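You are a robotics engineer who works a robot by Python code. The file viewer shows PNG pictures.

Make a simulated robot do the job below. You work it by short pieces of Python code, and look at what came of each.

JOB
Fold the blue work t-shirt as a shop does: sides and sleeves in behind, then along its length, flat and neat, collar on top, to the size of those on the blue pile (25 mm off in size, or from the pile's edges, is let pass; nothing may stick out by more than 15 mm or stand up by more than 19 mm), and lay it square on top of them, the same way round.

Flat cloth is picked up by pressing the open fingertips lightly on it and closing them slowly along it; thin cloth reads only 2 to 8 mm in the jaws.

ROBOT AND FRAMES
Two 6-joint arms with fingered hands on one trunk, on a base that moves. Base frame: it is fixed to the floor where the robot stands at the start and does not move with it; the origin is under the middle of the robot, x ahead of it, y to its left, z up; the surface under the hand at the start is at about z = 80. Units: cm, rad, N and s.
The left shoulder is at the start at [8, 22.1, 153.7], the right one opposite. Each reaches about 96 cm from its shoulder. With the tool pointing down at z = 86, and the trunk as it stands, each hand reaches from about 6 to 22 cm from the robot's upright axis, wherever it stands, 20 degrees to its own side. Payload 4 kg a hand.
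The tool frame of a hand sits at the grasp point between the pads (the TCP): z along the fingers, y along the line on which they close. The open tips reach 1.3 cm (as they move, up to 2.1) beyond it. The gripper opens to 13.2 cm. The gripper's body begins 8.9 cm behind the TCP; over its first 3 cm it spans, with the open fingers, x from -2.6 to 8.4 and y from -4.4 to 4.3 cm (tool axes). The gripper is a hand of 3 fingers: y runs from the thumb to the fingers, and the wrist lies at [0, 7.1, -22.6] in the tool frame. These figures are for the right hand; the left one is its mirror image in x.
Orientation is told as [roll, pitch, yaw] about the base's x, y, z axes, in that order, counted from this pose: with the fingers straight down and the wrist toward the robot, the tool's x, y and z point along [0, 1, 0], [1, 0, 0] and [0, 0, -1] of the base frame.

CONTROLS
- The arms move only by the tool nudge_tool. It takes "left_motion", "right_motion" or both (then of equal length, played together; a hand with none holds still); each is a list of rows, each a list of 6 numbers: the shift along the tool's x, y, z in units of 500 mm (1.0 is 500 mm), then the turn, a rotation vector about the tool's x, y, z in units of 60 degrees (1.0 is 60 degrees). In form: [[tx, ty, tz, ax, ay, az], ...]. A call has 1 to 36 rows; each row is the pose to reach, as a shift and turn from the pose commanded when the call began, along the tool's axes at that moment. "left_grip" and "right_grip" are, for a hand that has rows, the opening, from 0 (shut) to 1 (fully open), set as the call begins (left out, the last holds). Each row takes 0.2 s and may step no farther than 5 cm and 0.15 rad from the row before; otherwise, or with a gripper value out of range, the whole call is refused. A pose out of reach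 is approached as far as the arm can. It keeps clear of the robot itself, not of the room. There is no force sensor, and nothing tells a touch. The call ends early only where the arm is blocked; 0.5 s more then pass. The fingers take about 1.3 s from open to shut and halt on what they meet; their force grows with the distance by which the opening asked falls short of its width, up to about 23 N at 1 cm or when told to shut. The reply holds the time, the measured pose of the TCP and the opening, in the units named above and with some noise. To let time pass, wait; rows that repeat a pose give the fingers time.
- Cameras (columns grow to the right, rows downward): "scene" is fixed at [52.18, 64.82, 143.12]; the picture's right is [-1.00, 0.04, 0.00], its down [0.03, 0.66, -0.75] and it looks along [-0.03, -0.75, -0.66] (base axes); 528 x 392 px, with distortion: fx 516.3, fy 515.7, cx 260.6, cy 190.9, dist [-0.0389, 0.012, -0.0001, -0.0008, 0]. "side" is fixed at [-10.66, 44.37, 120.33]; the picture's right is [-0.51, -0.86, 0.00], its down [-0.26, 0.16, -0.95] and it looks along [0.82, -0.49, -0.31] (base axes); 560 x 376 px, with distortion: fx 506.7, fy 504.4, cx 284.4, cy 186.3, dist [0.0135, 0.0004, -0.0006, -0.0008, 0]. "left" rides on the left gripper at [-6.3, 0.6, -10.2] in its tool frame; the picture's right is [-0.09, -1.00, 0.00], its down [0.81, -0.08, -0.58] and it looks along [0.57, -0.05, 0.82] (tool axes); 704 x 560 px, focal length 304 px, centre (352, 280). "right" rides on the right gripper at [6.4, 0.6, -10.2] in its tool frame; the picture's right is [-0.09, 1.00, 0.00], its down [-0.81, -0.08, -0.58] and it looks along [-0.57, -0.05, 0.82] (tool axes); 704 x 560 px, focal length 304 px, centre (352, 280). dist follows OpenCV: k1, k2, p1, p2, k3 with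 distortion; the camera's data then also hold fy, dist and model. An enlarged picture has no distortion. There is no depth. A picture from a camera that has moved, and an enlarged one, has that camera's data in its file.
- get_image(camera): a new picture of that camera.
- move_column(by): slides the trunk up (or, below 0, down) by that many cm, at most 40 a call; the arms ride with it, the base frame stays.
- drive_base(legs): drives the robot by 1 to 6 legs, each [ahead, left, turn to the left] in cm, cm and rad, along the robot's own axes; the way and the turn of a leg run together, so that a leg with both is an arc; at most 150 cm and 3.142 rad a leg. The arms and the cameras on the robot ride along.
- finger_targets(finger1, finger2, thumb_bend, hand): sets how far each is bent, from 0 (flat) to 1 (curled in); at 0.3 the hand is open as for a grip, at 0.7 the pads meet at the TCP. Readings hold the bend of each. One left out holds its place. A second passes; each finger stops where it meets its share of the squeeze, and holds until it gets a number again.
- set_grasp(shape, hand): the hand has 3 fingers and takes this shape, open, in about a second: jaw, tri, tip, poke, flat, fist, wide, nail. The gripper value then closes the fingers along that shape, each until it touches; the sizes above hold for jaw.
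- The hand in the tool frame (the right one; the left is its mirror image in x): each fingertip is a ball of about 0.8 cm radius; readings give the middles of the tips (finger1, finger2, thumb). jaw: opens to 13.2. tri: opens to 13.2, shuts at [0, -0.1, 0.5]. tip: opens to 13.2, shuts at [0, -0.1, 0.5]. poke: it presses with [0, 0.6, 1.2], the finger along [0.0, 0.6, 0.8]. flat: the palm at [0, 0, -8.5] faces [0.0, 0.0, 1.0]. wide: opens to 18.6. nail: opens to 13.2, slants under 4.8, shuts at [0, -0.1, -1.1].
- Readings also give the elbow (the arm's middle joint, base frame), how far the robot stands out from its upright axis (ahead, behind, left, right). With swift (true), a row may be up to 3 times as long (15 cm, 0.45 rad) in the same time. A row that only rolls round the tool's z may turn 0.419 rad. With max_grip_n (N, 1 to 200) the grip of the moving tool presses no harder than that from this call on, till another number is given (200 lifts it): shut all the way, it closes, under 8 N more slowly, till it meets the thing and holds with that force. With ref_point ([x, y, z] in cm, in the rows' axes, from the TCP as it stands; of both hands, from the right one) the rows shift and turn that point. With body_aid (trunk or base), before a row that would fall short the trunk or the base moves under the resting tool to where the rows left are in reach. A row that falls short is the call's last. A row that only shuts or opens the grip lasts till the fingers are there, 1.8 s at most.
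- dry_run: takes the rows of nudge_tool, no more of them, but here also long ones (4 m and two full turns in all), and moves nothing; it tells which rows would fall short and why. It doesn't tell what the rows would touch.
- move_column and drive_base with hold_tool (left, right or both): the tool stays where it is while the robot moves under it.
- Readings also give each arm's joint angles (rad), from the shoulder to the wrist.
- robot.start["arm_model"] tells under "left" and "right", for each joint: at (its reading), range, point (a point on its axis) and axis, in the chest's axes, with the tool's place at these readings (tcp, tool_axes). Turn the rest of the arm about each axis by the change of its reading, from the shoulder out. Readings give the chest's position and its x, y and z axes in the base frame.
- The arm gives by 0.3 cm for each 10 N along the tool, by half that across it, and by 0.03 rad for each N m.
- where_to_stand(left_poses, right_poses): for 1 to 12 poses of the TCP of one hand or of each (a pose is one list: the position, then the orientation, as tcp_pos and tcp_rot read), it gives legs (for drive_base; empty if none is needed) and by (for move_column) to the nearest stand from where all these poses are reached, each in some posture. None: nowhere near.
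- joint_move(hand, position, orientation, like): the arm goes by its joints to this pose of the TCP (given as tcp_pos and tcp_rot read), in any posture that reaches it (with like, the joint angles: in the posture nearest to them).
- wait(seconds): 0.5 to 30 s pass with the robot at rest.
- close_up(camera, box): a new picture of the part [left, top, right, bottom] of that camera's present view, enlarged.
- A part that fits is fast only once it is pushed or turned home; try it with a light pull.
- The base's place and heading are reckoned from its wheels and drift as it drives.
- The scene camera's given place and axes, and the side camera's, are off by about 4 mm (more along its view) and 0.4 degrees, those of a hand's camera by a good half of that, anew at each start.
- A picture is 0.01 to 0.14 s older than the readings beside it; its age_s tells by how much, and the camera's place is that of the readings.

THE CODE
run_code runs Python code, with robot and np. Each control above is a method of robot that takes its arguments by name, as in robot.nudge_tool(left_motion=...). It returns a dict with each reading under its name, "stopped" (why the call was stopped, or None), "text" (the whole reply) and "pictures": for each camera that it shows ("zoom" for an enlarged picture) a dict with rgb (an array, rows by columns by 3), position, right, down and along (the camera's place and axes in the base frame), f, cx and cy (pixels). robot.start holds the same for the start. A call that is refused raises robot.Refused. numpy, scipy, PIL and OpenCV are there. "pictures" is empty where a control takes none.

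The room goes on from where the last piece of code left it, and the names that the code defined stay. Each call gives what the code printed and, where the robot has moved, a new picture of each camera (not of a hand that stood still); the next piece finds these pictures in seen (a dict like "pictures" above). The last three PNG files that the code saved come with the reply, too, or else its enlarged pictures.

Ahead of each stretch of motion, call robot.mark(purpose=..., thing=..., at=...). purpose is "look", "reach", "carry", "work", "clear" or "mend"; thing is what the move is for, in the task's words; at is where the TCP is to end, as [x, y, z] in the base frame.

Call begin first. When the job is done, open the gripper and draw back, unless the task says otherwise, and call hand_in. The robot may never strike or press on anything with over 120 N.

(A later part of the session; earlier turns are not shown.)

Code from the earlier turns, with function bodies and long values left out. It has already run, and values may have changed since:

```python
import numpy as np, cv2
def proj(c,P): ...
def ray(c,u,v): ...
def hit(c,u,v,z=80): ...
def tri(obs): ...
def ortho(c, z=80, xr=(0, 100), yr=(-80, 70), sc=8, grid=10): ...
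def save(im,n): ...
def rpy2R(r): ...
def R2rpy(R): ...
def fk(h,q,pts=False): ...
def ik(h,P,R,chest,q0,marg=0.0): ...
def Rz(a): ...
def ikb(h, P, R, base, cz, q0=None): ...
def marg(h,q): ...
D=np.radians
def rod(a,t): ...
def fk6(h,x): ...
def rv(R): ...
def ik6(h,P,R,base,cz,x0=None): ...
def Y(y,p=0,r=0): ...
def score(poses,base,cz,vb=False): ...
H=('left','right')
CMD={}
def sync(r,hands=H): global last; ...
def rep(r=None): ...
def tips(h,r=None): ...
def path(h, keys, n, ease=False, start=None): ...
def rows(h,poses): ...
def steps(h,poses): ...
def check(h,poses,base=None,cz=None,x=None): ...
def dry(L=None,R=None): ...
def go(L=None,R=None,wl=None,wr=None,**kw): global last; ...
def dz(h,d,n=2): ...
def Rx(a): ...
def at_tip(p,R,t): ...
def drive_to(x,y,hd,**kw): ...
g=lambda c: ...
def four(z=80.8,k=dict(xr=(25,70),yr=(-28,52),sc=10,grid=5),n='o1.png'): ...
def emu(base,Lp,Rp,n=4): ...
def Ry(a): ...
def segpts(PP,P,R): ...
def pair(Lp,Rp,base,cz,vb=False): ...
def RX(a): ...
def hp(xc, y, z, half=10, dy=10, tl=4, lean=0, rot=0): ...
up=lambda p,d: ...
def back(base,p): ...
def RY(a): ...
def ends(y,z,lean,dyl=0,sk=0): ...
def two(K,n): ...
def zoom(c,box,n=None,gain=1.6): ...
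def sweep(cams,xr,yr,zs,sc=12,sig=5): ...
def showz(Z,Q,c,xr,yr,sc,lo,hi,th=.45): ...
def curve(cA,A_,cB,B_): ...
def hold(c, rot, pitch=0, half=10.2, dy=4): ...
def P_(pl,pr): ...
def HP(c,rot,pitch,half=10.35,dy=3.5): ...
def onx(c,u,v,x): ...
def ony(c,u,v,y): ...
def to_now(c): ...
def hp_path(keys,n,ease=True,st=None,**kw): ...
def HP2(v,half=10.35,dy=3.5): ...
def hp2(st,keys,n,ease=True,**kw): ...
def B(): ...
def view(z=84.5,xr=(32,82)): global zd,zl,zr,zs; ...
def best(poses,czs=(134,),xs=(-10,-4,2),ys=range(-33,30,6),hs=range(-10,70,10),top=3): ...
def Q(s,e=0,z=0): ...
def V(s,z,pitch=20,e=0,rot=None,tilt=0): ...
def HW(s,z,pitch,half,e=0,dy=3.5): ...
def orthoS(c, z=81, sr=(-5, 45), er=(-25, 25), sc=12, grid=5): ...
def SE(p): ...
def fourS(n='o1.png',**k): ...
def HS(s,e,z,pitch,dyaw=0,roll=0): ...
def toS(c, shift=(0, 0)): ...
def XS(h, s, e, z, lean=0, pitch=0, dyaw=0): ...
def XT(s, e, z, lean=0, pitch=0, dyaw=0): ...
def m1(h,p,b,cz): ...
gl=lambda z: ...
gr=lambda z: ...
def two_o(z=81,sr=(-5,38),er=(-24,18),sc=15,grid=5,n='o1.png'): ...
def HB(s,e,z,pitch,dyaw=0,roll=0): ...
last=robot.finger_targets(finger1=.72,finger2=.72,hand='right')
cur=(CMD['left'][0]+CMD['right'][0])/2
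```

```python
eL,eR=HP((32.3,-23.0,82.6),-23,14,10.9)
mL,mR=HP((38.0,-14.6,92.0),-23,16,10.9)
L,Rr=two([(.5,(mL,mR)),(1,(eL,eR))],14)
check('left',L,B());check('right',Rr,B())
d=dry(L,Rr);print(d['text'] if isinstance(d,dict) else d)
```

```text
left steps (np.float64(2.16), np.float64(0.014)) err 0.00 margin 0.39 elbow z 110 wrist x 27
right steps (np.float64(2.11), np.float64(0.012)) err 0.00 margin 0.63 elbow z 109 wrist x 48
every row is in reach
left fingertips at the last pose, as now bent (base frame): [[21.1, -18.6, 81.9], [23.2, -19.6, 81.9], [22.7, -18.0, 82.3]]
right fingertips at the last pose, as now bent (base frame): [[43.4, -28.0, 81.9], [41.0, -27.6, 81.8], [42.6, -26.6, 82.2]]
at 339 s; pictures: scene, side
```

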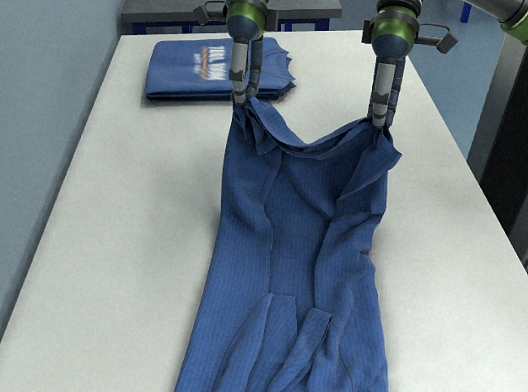

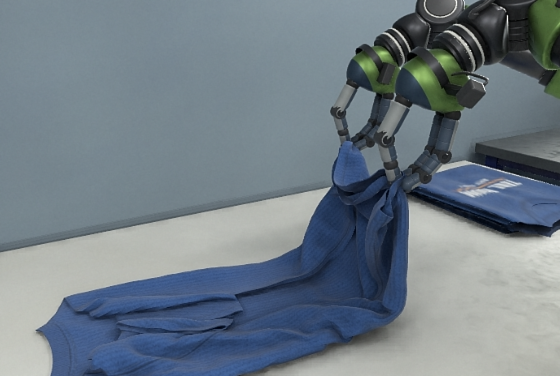

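```python
eL,eR=HP((32.3,-23.0,83.0),-22.5,14,12.3)
mL,mR=HP((38.0,-14.6,92.0),-23,16,12.0)
L,Rr=two([(.5,(mL,mR)),(1,(eL,eR))],14)
check('left',L,B());check('right',Rr,B())
robot.mark(purpose='mend',thing='blue work t-shirt',at=list(map(float,eL[0])))
r=go(L,Rr);rep()
```

```text
left steps (np.float64(2.18), np.float64(0.015)) err 0.00 margin 0.36 elbow z 110 wrist x 27
right steps (np.float64(2.14), np.float64(0.012)) err 0.00 margin 0.64 elbow z 109 wrist x 48
t 342.6 stopped None base [-10.14, -31.94, 0.576] chest [-10.16, -31.99, 147.06]
left [20.93, -18.32, 83.04] [  -0.8   13.7 -116.3] cmd [ 20.94 -18.29  83.  ] w 0.0 tips [[-1.11, 0.47, 0.54], [1.13, 0.45, 0.52], [0.03, -0.87, 0.46]] q [-1.15 -0.01  1.51 -0.93 -1.63 -1.45]
right [43.66, -27.78, 83.03] [   0.9   14.2 -108.7] cmd [ 43.66 -27.71  83.  ] w 0.0 tips [[1.22, 0.5, 0.6], [-1.19, 0.92, 0.51], [0.01, -0.58, 0.52]] q [ 0.36 -0.16  1.66  0.89 -1.08  1.84]
at 343 s; pictures: scene, right, left, side
```

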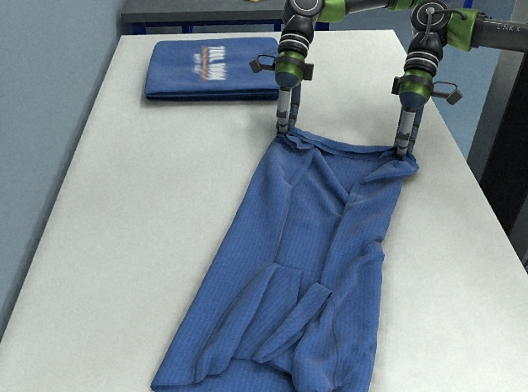

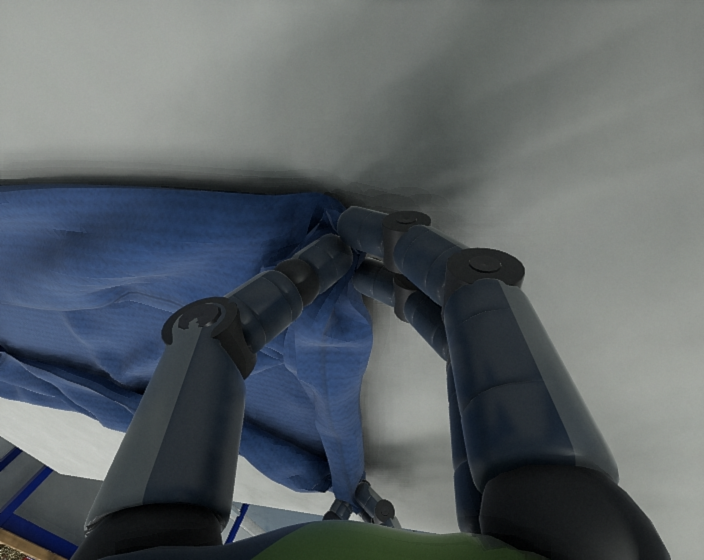

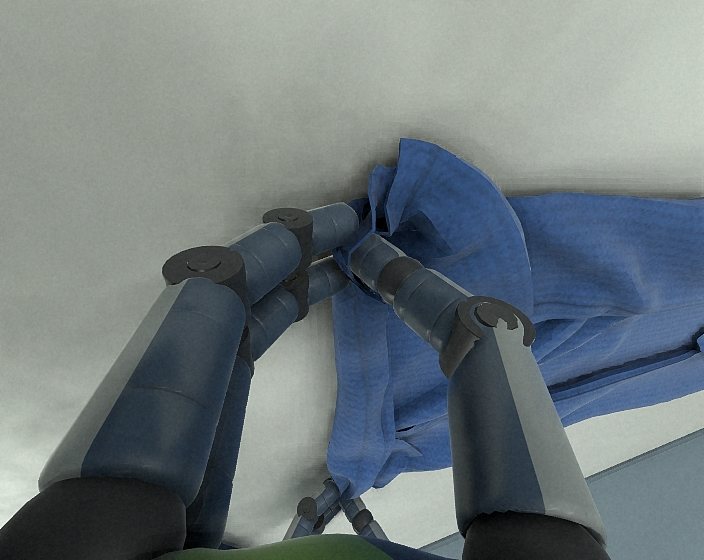

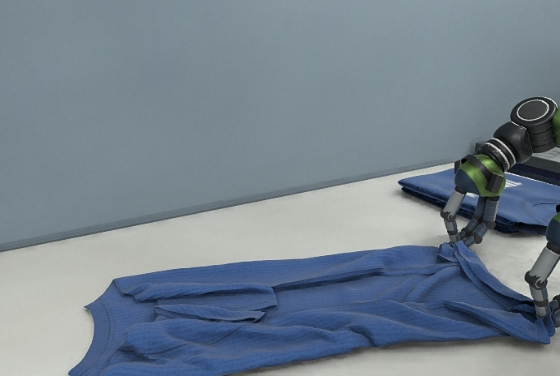

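```python
z1=zoom('scene',[250,110,440,250],'a.png',1.7)
z2=zoom('side',[380,220,560,370],'b.png',1.7)
save(np.hstack([ortho(g('scene'),z=81,xr=(10,72),yr=(-35,48),sc=11,grid=5),]),'c.png')
```

```text
at 343 s; pictures: a.png, b.png, c.png
```

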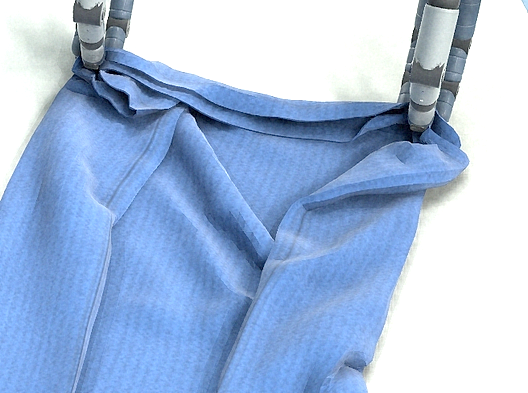

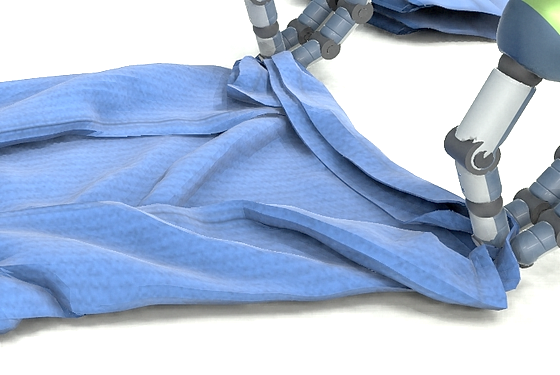

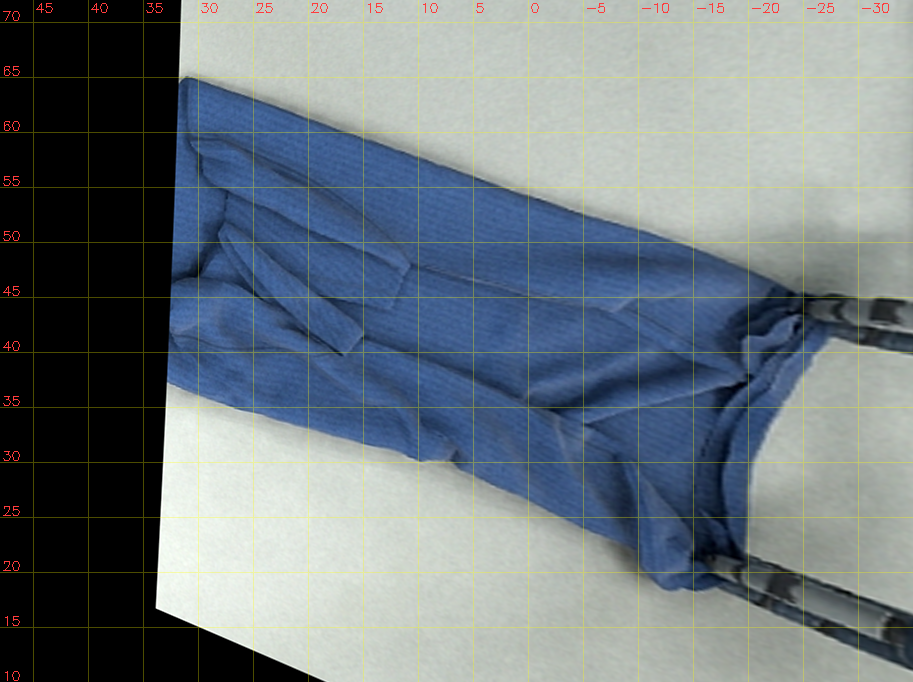

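```python
zoom('left',[290,110,570,400],'a.png',1.8)
zoom('right',[190,160,450,420],'b.png',2.2)
zoom('scene',[260,110,340,180],'c.png',1.7);
```

```text
at 343 s; pictures: a.png, b.png, c.png
```

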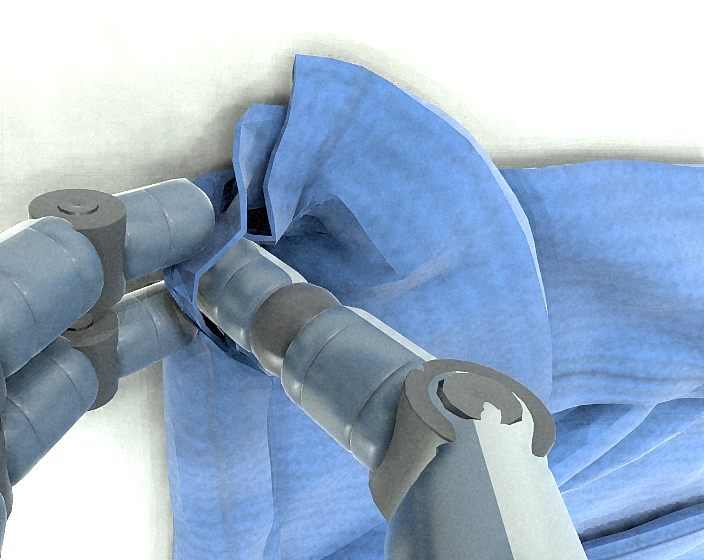

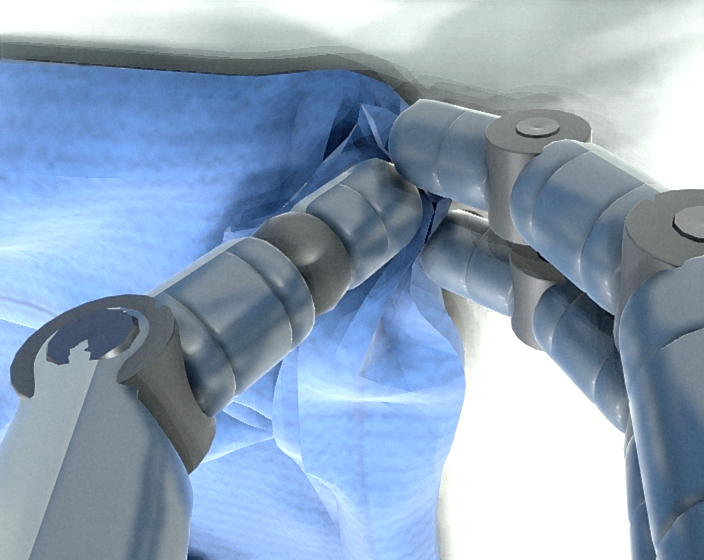

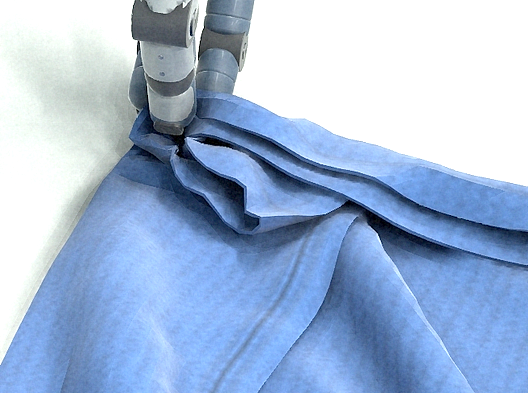

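```python
zs=zoom('scene',[265,110,435,200],'a.png',1.7)
zd=zoom('side',[430,230,560,345],'b.png',1.7)
print(zs['rgb'].shape,zd['rgb'].shape)
```

```text
(393, 528, 3) (375, 560, 3)
at 343 s; pictures: a.png, b.png
```

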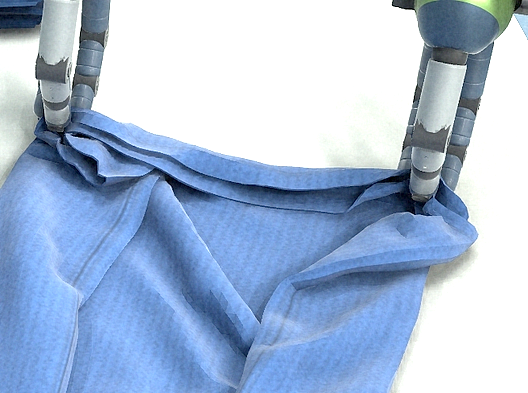

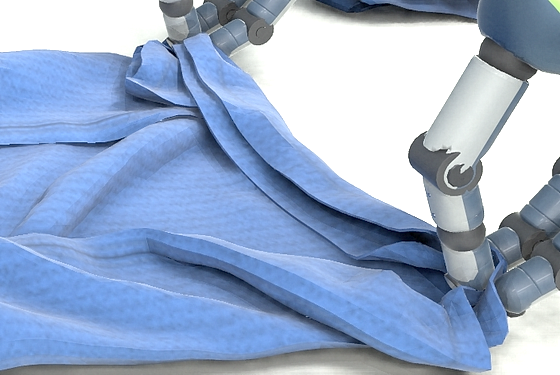

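```python
for n,a,b_ in [('back edge kink',(345,212),(354,258)),('far seam corner',(103,182),(127,79)),('far seam bend',(160,177),(200,114)),('near seam corner',(476,238),(489,370)),('near seam bend',(290,280),(148,230)),('front edge',(217,171),(250,150)),('front edge2',(320,189),(330,205))]:
    p,e=tri([(zs,*a),(zd,*b_)]);print(n,p.round(1),np.round(e,2))
print(tips('left').round(1),tips('right').round(1))
for pts,z in (([(75,122),(110,133),(160,152),(217,171),(270,185),(320,189),(380,182),(410,175)],83),([(75,130),(120,148),(170,177),(220,193),(280,206),(345,212),(375,190),(410,180)],82.4)):
    P=np.array([hit(zs,*p,z) for p in pts]);print(P[:,:2].round(1).tolist(),np.linalg.norm(np.diff(P,axis=0),axis=1).sum())
```

```text
back edge kink [ 26.5 -13.9  82.1] [0.19 0.19]
far seam corner [ 41.6 -16.   83.6] [0.41 0.41]
far seam bend [ 37.9 -17.1  83. ] [0.37 0.37]
near seam corner [ 18.9 -11.4  82. ] [0.33 0.33]
near seam bend [31.5 -6.5 83.1] [0.34 0.34]
front edge [ 34.3 -16.8  83.2] [0.04 0.04]
front edge2 [ 28.3 -14.3  83.7] [0.2 0.2]
[[ 19.8 -18.1  82.4]
 [ 21.8 -19.1  82.4]
 [ 21.4 -17.5  82.8]] [[ 44.7 -28.5  82.3]
 [ 42.3 -28.1  82.3]
 [ 43.9 -27.1  82.7]]
[[42.9, -22.9], [40.7, -21.5], [37.6, -19.3], [34.3, -17.0], [31.1, -15.4], [28.1, -14.9], [24.1, -15.5], [22.1, -16.1]] 23.205710440965294
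[[42.9, -22.8], [40.1, -20.7], [37.2, -17.3], [34.2, -15.5], [30.7, -14.0], [26.7, -13.2], [24.4, -15.4], [21.9, -16.4]] 25.16932567973901
at 343 s; pictures: none, as the robot has not moved
```

```python
def overlay(z,pts,gain=1.7):
    im=(255*(np.clip(z['rgb']/255.*gain,0,1))**.8).astype(np.uint8).copy()
    for p in pts:
        u=proj(z,np.array(p));cv2.circle(im,(int(u[0]),int(u[1])),3,(255,0,0),-1)
    return im
T=np.vstack([tips('left'),tips('right')])
save(overlay(zs,T),'a.png');save(overlay(zd,T),'b.png')
print(tri([(zs,57,122),(zd,178,35)]),tri([(zs,423,190),(zd,468,275)]))
```

```text
(array([ 44.08, -22.51,  83.69]), [0.3303085586416945, 0.33030855864168407]) (array([ 21.79, -14.16,  83.67]), [0.30620290250136756, 0.30620290250135046])
at 343 s; pictures: a.png, b.png
```

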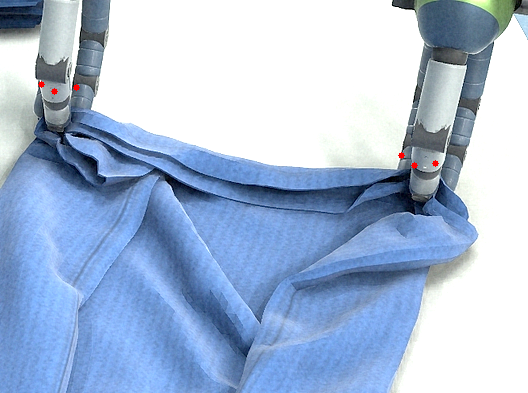

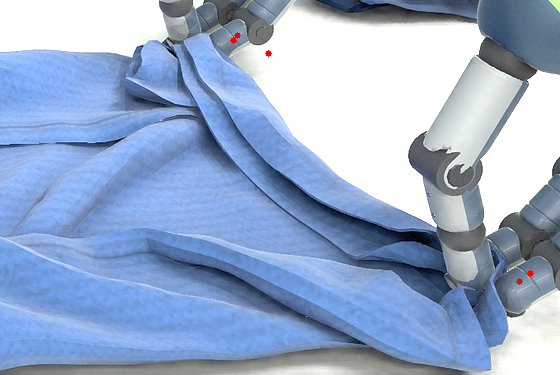

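```python
cl=g('left');cr=g('right')
print(hit(cl,402,138,82.0),hit(cl,402,138,81.3))
four(z=81.3,k=dict(xr=(12,62),yr=(-35,25),sc=12,grid=5))
```

```text
[ 17.63 -14.92  82.  ] [ 17.86 -14.7   81.3 ]
at 343 s; pictures: o1.png
```

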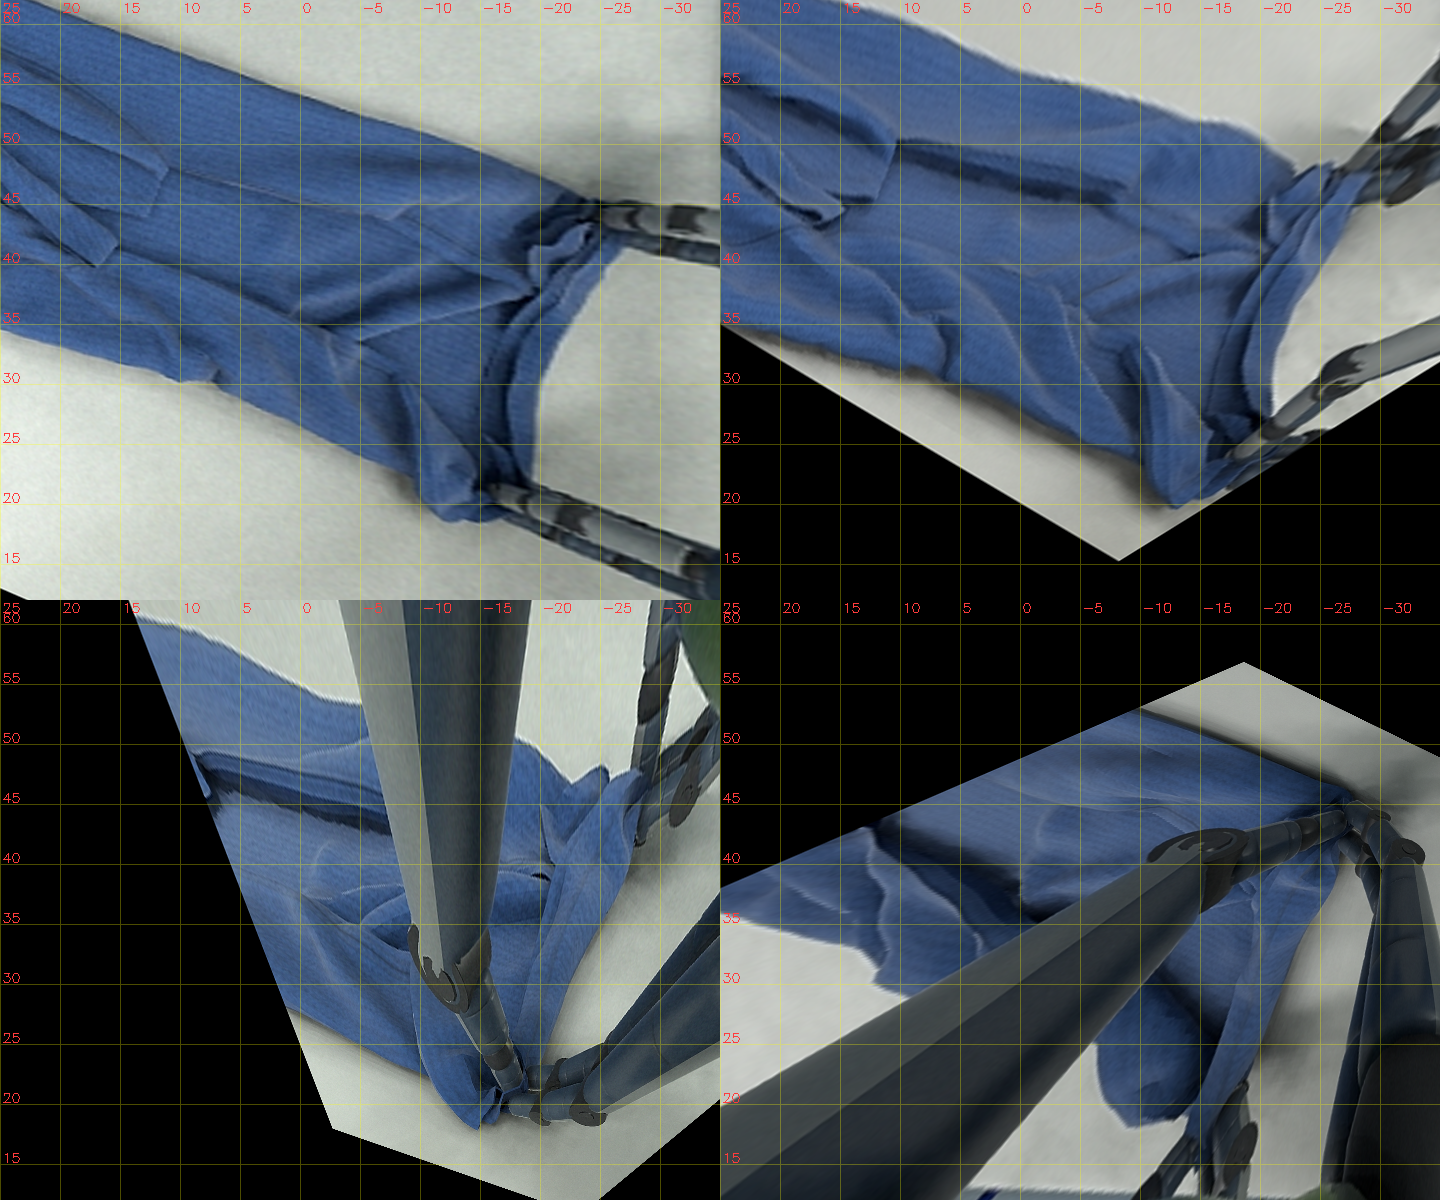

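```python
u=np.array([-np.sin(D(21)),-np.cos(D(21)),0])
c0=np.array([32.3,-23.0,0])
K=[(.5,HP(c0+u*1.0+[0,0,87],-22,20,13.05)),(1,HP(c0+u*3.0+[0,0,83.2],-21.5,20,13.05))]
L,Rr=two(K,9)
check('left',L,B());check('right',Rr,B());print(pair(L[-1],Rr[-1],(-10.1,-32,33),147))
robot.mark(purpose='mend',thing='blue work t-shirt',at=list(map(float,L[-1][0])))
r=go(L,Rr);rep()
zs=zoom('scene',[265,100,445,200],'a.png',1.7)
zd=zoom('side',[430,220,560,345],'b.png',1.7)
```

```text
left steps (np.float64(1.62), np.float64(0.034)) err 0.01 margin 0.22 elbow z 110 wrist x 15
right steps (np.float64(1.6), np.float64(0.034)) err 0.01 margin 0.80 elbow z 110 wrist x 39
(np.float64(0.2364601554612631), np.float64(12.791655814459256))
t 346.0 stopped None base [-10.14, -31.94, 0.576] chest [-10.18, -32.04, 147.06]
left [19.1, -21.04, 83.22] [  -1.4   20.1 -115.3] cmd [ 19.08 -21.02  83.2 ] w 0.0 tips [[-1.23, 0.33, 0.63], [1.13, 0.45, 0.52], [0.03, -0.87, 0.46]] q [-1.29  0.03  1.43 -1.01 -1.76 -1.35]
right [43.37, -30.65, 83.18] [   1.    20.  -107.8] cmd [ 43.37 -30.58  83.2 ] w 0.0 tips [[1.22, 0.5, 0.6], [-1.19, 0.92, 0.51], [0.01, -0.58, 0.52]] q [ 0.51 -0.19  1.65  1.05 -1.18  1.65]
at 346 s; pictures: scene, right, left, side, a.png, b.png
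```

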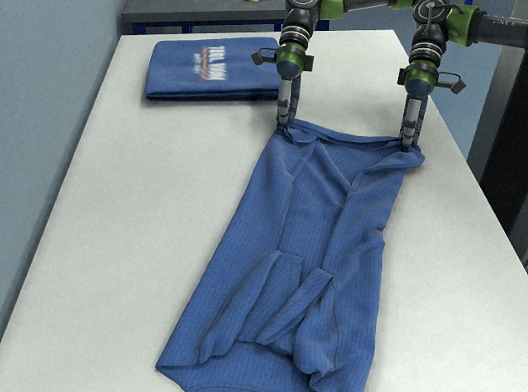

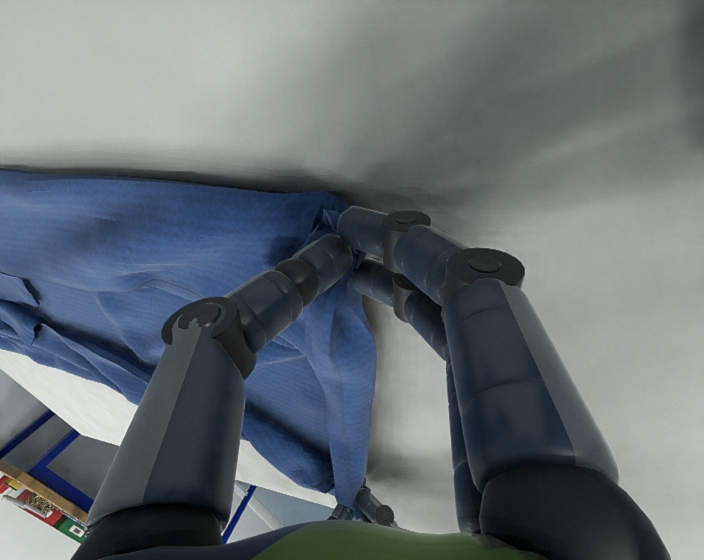

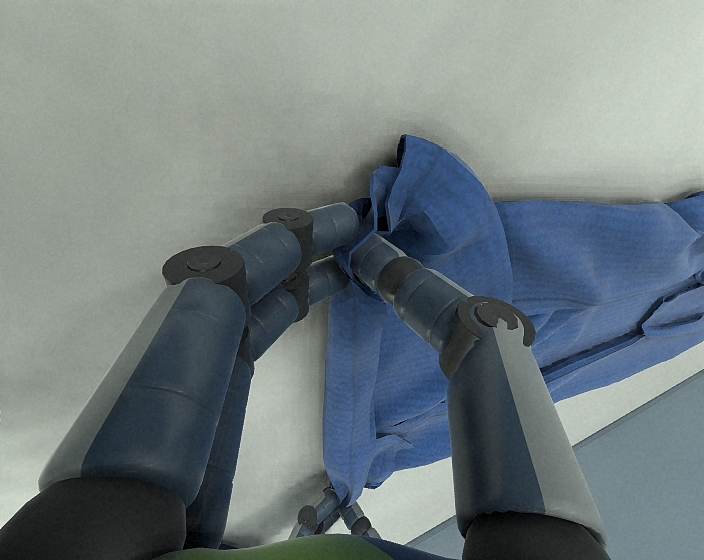

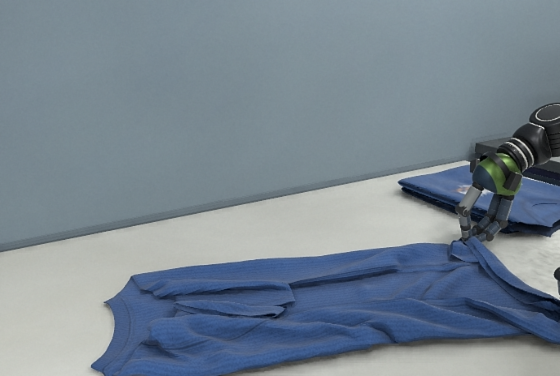

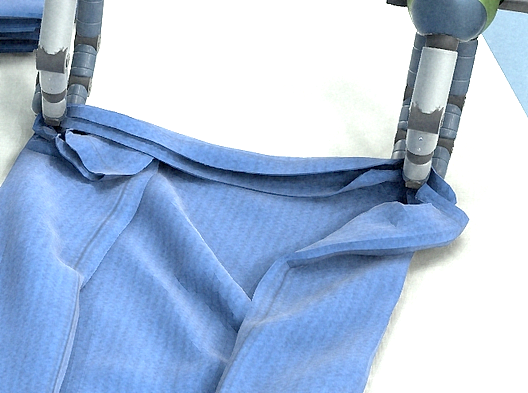

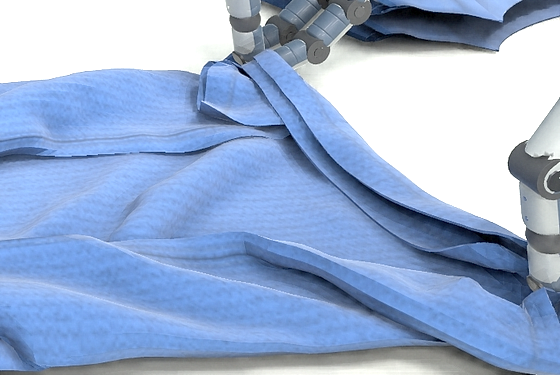

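```python
c1=c0+u*3.0
robot.mark(purpose='clear',thing='blue work t-shirt',at=list(map(float,HP(c1+u*5+[0,0,95],-21.5,3,13.05)[0][0])))
L,Rr=two([(1,HP(c1+u*.5+[0,0,82.6],-21.5,3,13.05))],4)
check('left',L,B());check('right',Rr,B())
r=go(L,Rr)
for h in H: last=robot.finger_targets(finger1=.56,finger2=.56,hand=h)
rep()
K=[(.6,HP(c1+u*4.5+[0,0,82.6],-21.5,0,13.05)),(1,HP(c1+u*6+[0,0,85],-21.5,0,13.05))]
L,Rr=two(K,6)
check('left',L,B());check('right',Rr,B());print(pair(L[-1],Rr[-1],(-10.1,-32,33),147),tips('left').round(1),tips('right').round(1))
r=go(L,Rr);rep()
zs=zoom('scene',[265,100,445,200],'a.png',1.7)
zd=zoom('side',[430,220,560,345],'b.png',1.7)
```

```text
left steps (np.float64(0.2), np.float64(0.074)) err 0.00 margin 0.27 elbow z 109 wrist x 15
right steps (np.float64(0.2), np.float64(0.074)) err 0.00 margin 0.82 elbow z 109 wrist x 41
t 350.2 stopped None base [-10.14, -31.94, 0.576] chest [-10.17, -32.02, 147.06]
left [18.89, -21.54, 82.63] [   0.    3. -115.] cmd [ 18.9  -21.48  82.6 ] w 1.41 tips [[-1.19, 3.12, 0.54], [1.28, 3.09, 0.55], [0.04, 0.53, -0.06]] q [-1.15 -0.03  1.57 -0.74 -1.64 -1.46]
right [43.24, -31.12, 82.56] [   0.2    2.9 -107.8] cmd [ 43.19 -31.05  82.6 ] w 0.81 tips [[1.23, 2.52, 0.44], [-1.15, 2.9, 0.47], [0.0, 0.6, 0.01]] q [ 0.36 -0.13  1.68  0.68 -1.2   1.96]
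left steps (np.float64(1.47), np.float64(0.022)) err 0.01 margin 0.24 elbow z 110 wrist x 15
right steps (np.float64(1.47), np.float64(0.022)) err 0.00 margin 0.66 elbow z 109 wrist x 40
(np.float64(0.23304316379272505), np.float64(12.600942468967267)) [[ 16.5 -23.8  81.9]
 [ 18.8 -24.9  81.9]
 [ 18.7 -22.   82.7]] [[ 43.7 -33.9  82. ]
 [ 41.3 -33.5  81.9]
 [ 43.1 -31.7  82.5]]
t 351.9 stopped None base [-10.14, -31.94, 0.576] chest [-10.21, -32.05, 147.06]
left [16.93, -26.67, 84.97] [   0.2    0.2 -115. ] cmd [ 16.93 -26.62  85.  ] w 1.41 tips [[-1.19, 3.12, 0.54], [1.28, 3.09, 0.55], [0.04, 0.53, -0.06]] q [-1.26 -0.01  1.63 -0.69 -1.77 -1.41]
right [41.23, -36.22, 84.92] [   0.2    0.1 -107.8] cmd [ 41.22 -36.19  85.  ] w 1.32 tips [[1.16, 3.13, 0.49], [-1.14, 3.09, 0.51], [0.0, 0.6, 0.01]] q [ 0.47 -0.2   1.82  0.65 -1.35  1.93]
at 352 s; pictures: scene, right, left, side, a.png, b.png
```

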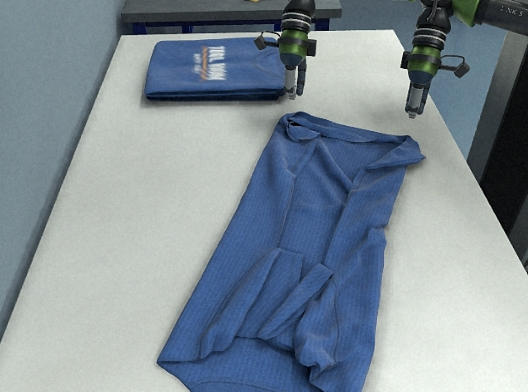

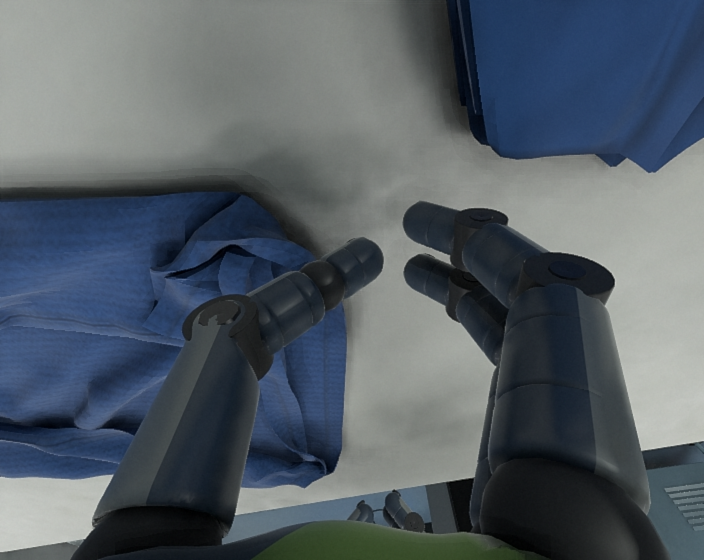

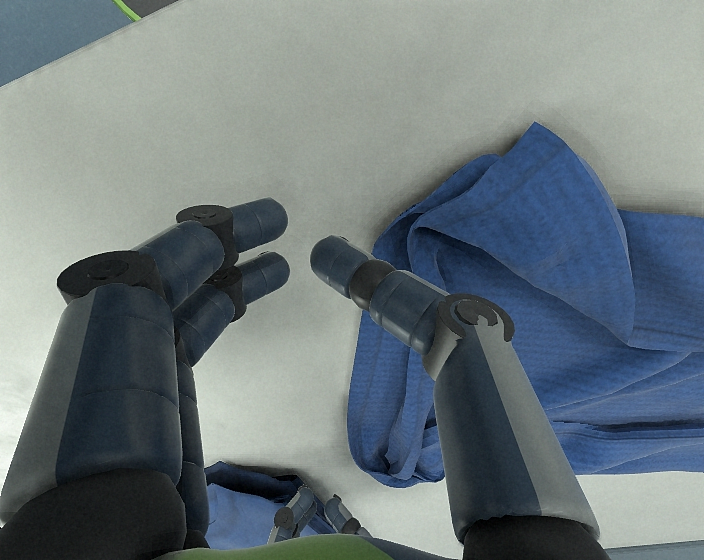

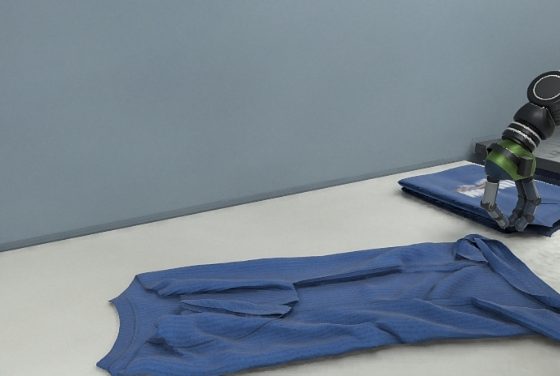

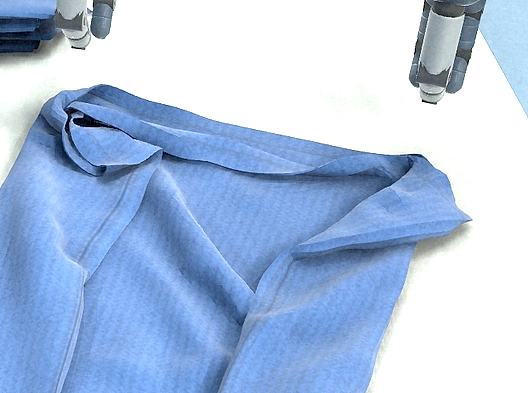

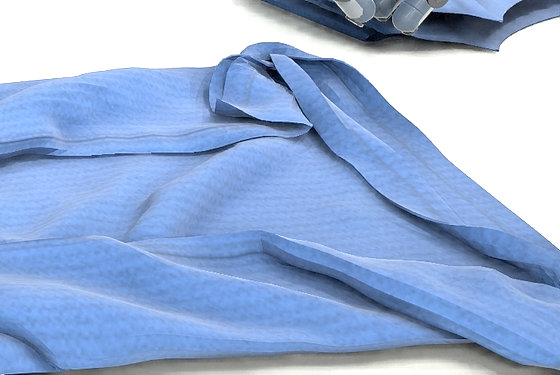

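```python
za=zoom('scene',[150,220,400,392],'a.png',1.7)
zb=zoom('side',[90,245,340,376],'b.png',1.7)
```

```text
at 352 s; pictures: a.png, b.png
```

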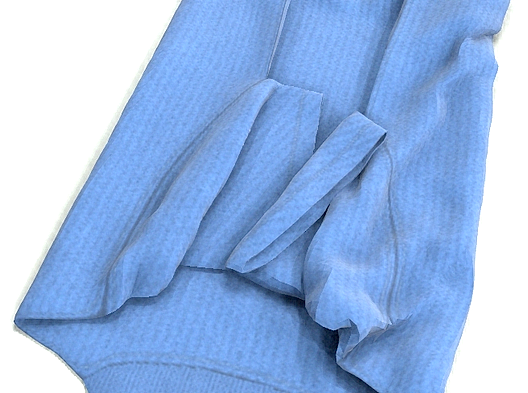

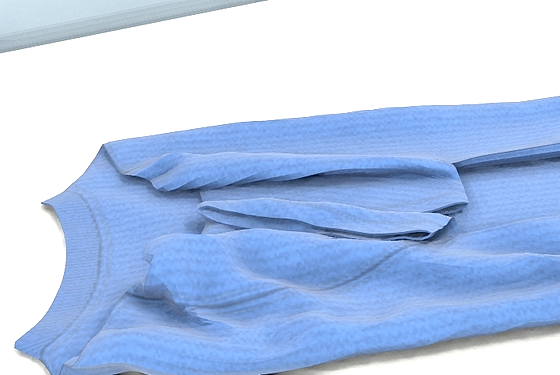

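```python
for n,a,b_ in [('far shoulder fold',(15,320),(105,143)),('far tip',(86,388),(42,202)),('far sleeve ridge end',(270,79),(452,163)),('far cuff corner',(321,94),(468,202)),('near cuff end',(359,112),(441,213)),('near cuff end2',(386,131),(449,222)),('near cuff top',(226,266),(198,204)),('far shoulder pt',(130,297),(157,187)),('near bulge',(312,300),(145,250)),('near sh pt',(388,324),(165,300))]:
    p,e=tri([(za,*a),(zb,*b_)]);print(n,p.round(1),np.round(e,2))
cs,cd=g('scene'),g('side')
xr=(22,68);yr=(-26,36)
Z,Qq=sweep([za,zb],xr,yr,np.arange(79.5,85.6,.2),sc=14,sig=9)
save(showz(Z,Qq,za,xr,yr,14,80,85,.3),'a.png')
```

```text
far shoulder fold [64.5 27.4 81.4] [0.37 0.37]
far tip [59.7 32.5 81. ] [0.17 0.17]
far sleeve ridge end [47.2  8.7 82.7] [0.33 0.33]
far cuff corner [43.4  9.8 82. ] [0.3 0.3]
near cuff end [41.1 13.2 83.6] [0.2 0.2]
near cuff end2 [39.3 14.2 83.7] [0.86 0.86]
near cuff top [51.1 25.  82.7] [0.22 0.22]
far shoulder pt [57.4 25.8 81. ] [0.31 0.31]
near bulge [45.9 29.4 84.2] [0.43 0.43]
near sh pt [41.4 30.1 83.5] [0.07 0.07]
at 352 s; pictures: a.png
```

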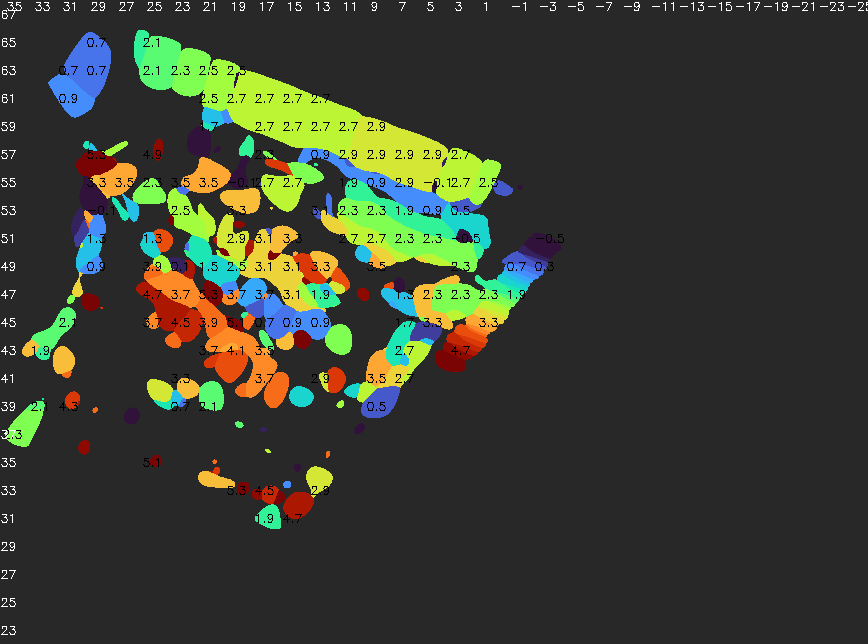

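```python
sp=robot.start['pictures']
save(np.hstack([ortho(sp['scene'],z=80.4,xr=(0,95),yr=(-45,55),sc=8,grid=10),ortho(sp['side'],z=80.4,xr=(0,95),yr=(-45,55),sc=8,grid=10)]),'a.png')
import os;print([f for f in os.listdir('.') if f.endswith('png')])
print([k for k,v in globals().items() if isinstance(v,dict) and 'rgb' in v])
```

```text
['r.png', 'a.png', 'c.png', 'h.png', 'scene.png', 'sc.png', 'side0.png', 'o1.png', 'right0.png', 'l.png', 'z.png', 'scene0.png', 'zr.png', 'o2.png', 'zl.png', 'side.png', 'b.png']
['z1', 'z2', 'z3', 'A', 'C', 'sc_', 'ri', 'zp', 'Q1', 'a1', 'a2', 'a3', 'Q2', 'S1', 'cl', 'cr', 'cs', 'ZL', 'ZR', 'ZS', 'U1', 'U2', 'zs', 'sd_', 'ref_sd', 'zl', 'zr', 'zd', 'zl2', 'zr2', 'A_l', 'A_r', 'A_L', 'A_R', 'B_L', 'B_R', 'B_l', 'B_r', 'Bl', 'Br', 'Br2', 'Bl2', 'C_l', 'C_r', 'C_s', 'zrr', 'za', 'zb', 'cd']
at 352 s; pictures: a.png
```

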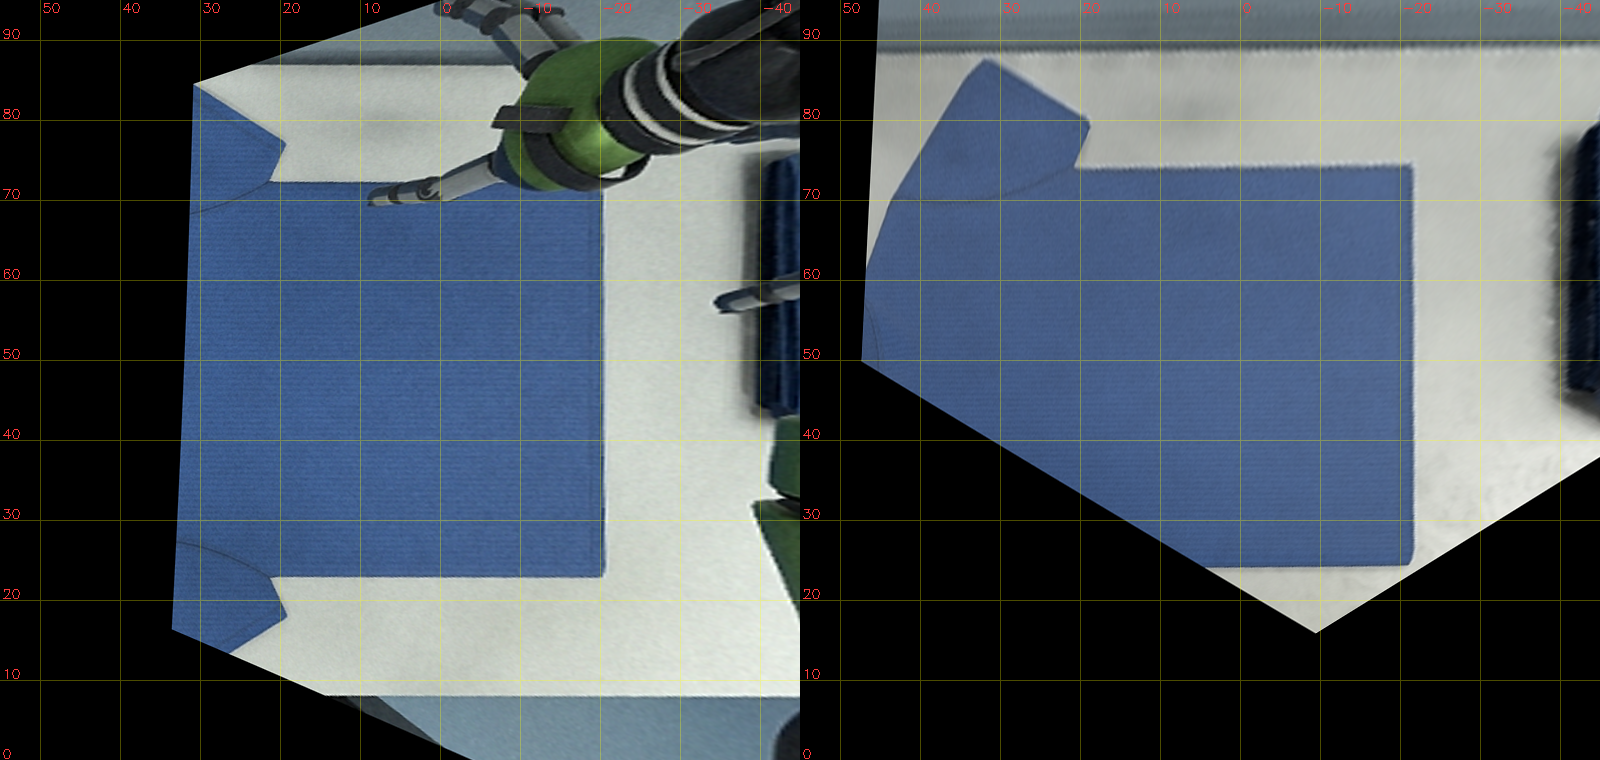

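```python
N0=np.array([40.5,2.0,0]);ROT=-20.0
dv=np.array([-np.sin(D(ROT)),np.cos(D(ROT)),0]);ev=np.array([np.cos(D(ROT)),np.sin(D(ROT)),0])
print(SE([15.5,-14.5,82]),SE([40.5,-19.5,83]))
pL=(np.array([17.0,-15.0,92]),Y(-100));pR=(np.array([41.0,-20.5,92]),Y(-105))
L=path('left',[(.4,CMD['left'][0]+[0,3,5],Y(-110)),(1,*pL)],6);Rr=path('right',[(.4,CMD['right'][0]+[0,4,5],Y(-107)),(1,*pR)],6)
check('left',L,B());check('right',Rr,B());print(pair(L[-1],Rr[-1],(-10.1,-32,33),147))
robot.mark(purpose='mend',thing='blue work t-shirt',at=list(map(float,pL[0])))
r=go(L,Rr,wl=9,wr=9);rep()
A_l,A_r=g('left'),g('right')
two_o(z=81.5,sr=(-36,-5),er=(-24,20),sc=16)
```

```text
[-24.06 -17.85  82.  ] [-20.2    7.35  83.  ]
left steps (np.float64(2.92), np.float64(0.054)) err 0.00 margin 0.09 elbow z 109 wrist x 16
right steps (np.float64(3.96), np.float64(0.011)) err 0.00 margin 0.60 elbow z 109 wrist x 39
(np.float64(0.09550195828251984), np.float64(17.2325968252106))
t 354.7 stopped None base [-10.14, -31.94, 0.576] chest [-10.17, -31.97, 147.06]
left [17.08, -15.05, 91.95] [   0.     0.2 -100.3] cmd [ 17. -15.  92.] w 9.09 tips [[-1.26, 5.37, 0.48], [1.25, 5.24, 0.5], [0.03, -5.39, 0.5]] q [-0.97 -0.1   1.94 -0.73 -1.9  -1.58]
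right [40.99, -20.5, 91.97] [   0.1    0.  -105. ] cmd [ 41.  -20.5  92. ] w 8.93 tips [[1.22, 5.26, 0.5], [-1.19, 5.32, 0.52], [0.02, -5.46, 0.43]] q [ 0.03 -0.05  1.88  0.47 -1.31  2.38]
at 355 s; pictures: scene, right, left, side, o1.png
```

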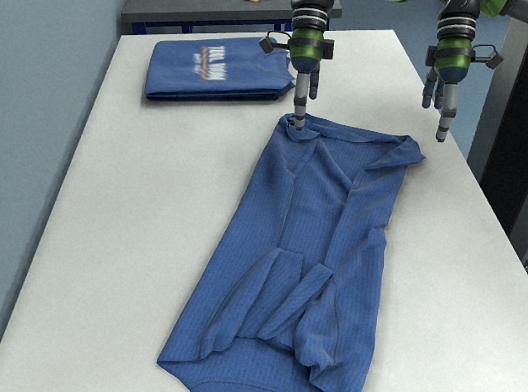

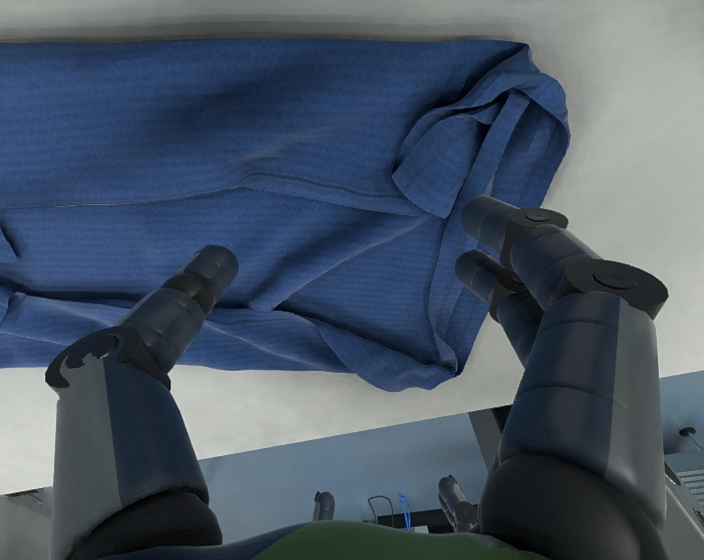

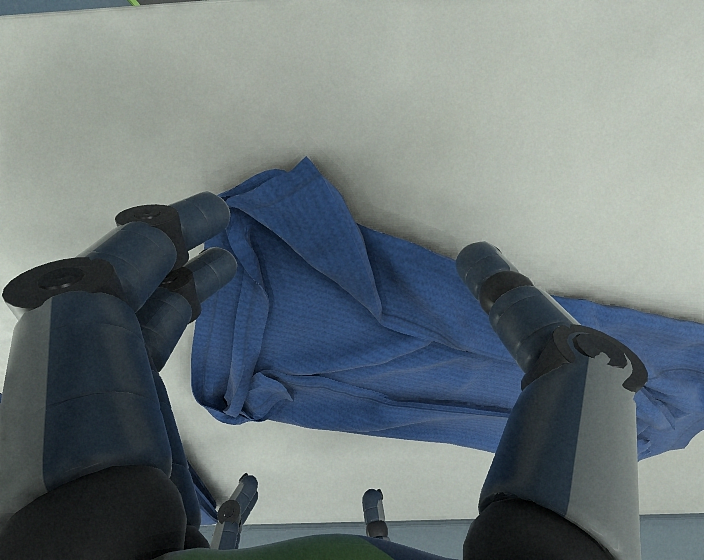

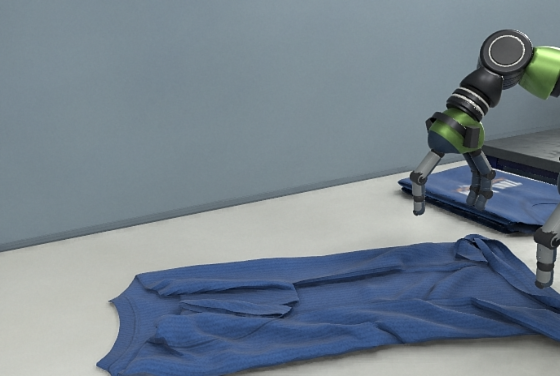

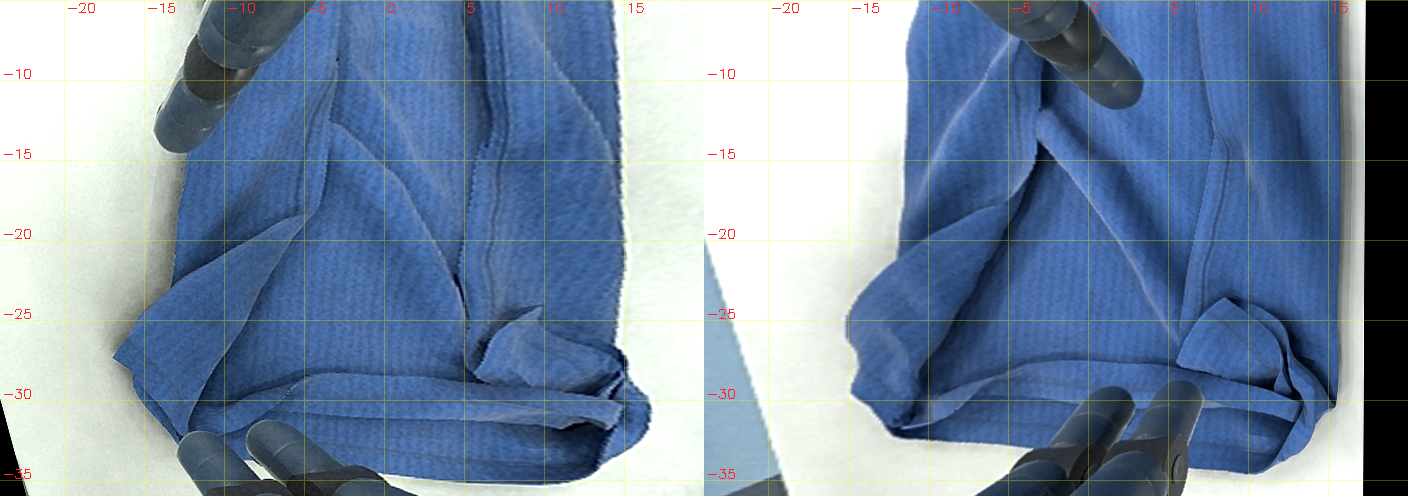

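```python
ZL=zoom('left',[180,140,420,440],'a.png',1.8)
ZR=zoom('right',[340,30,590,400],'b.png',2.2)
```

```text
at 355 s; pictures: a.png, b.png
```

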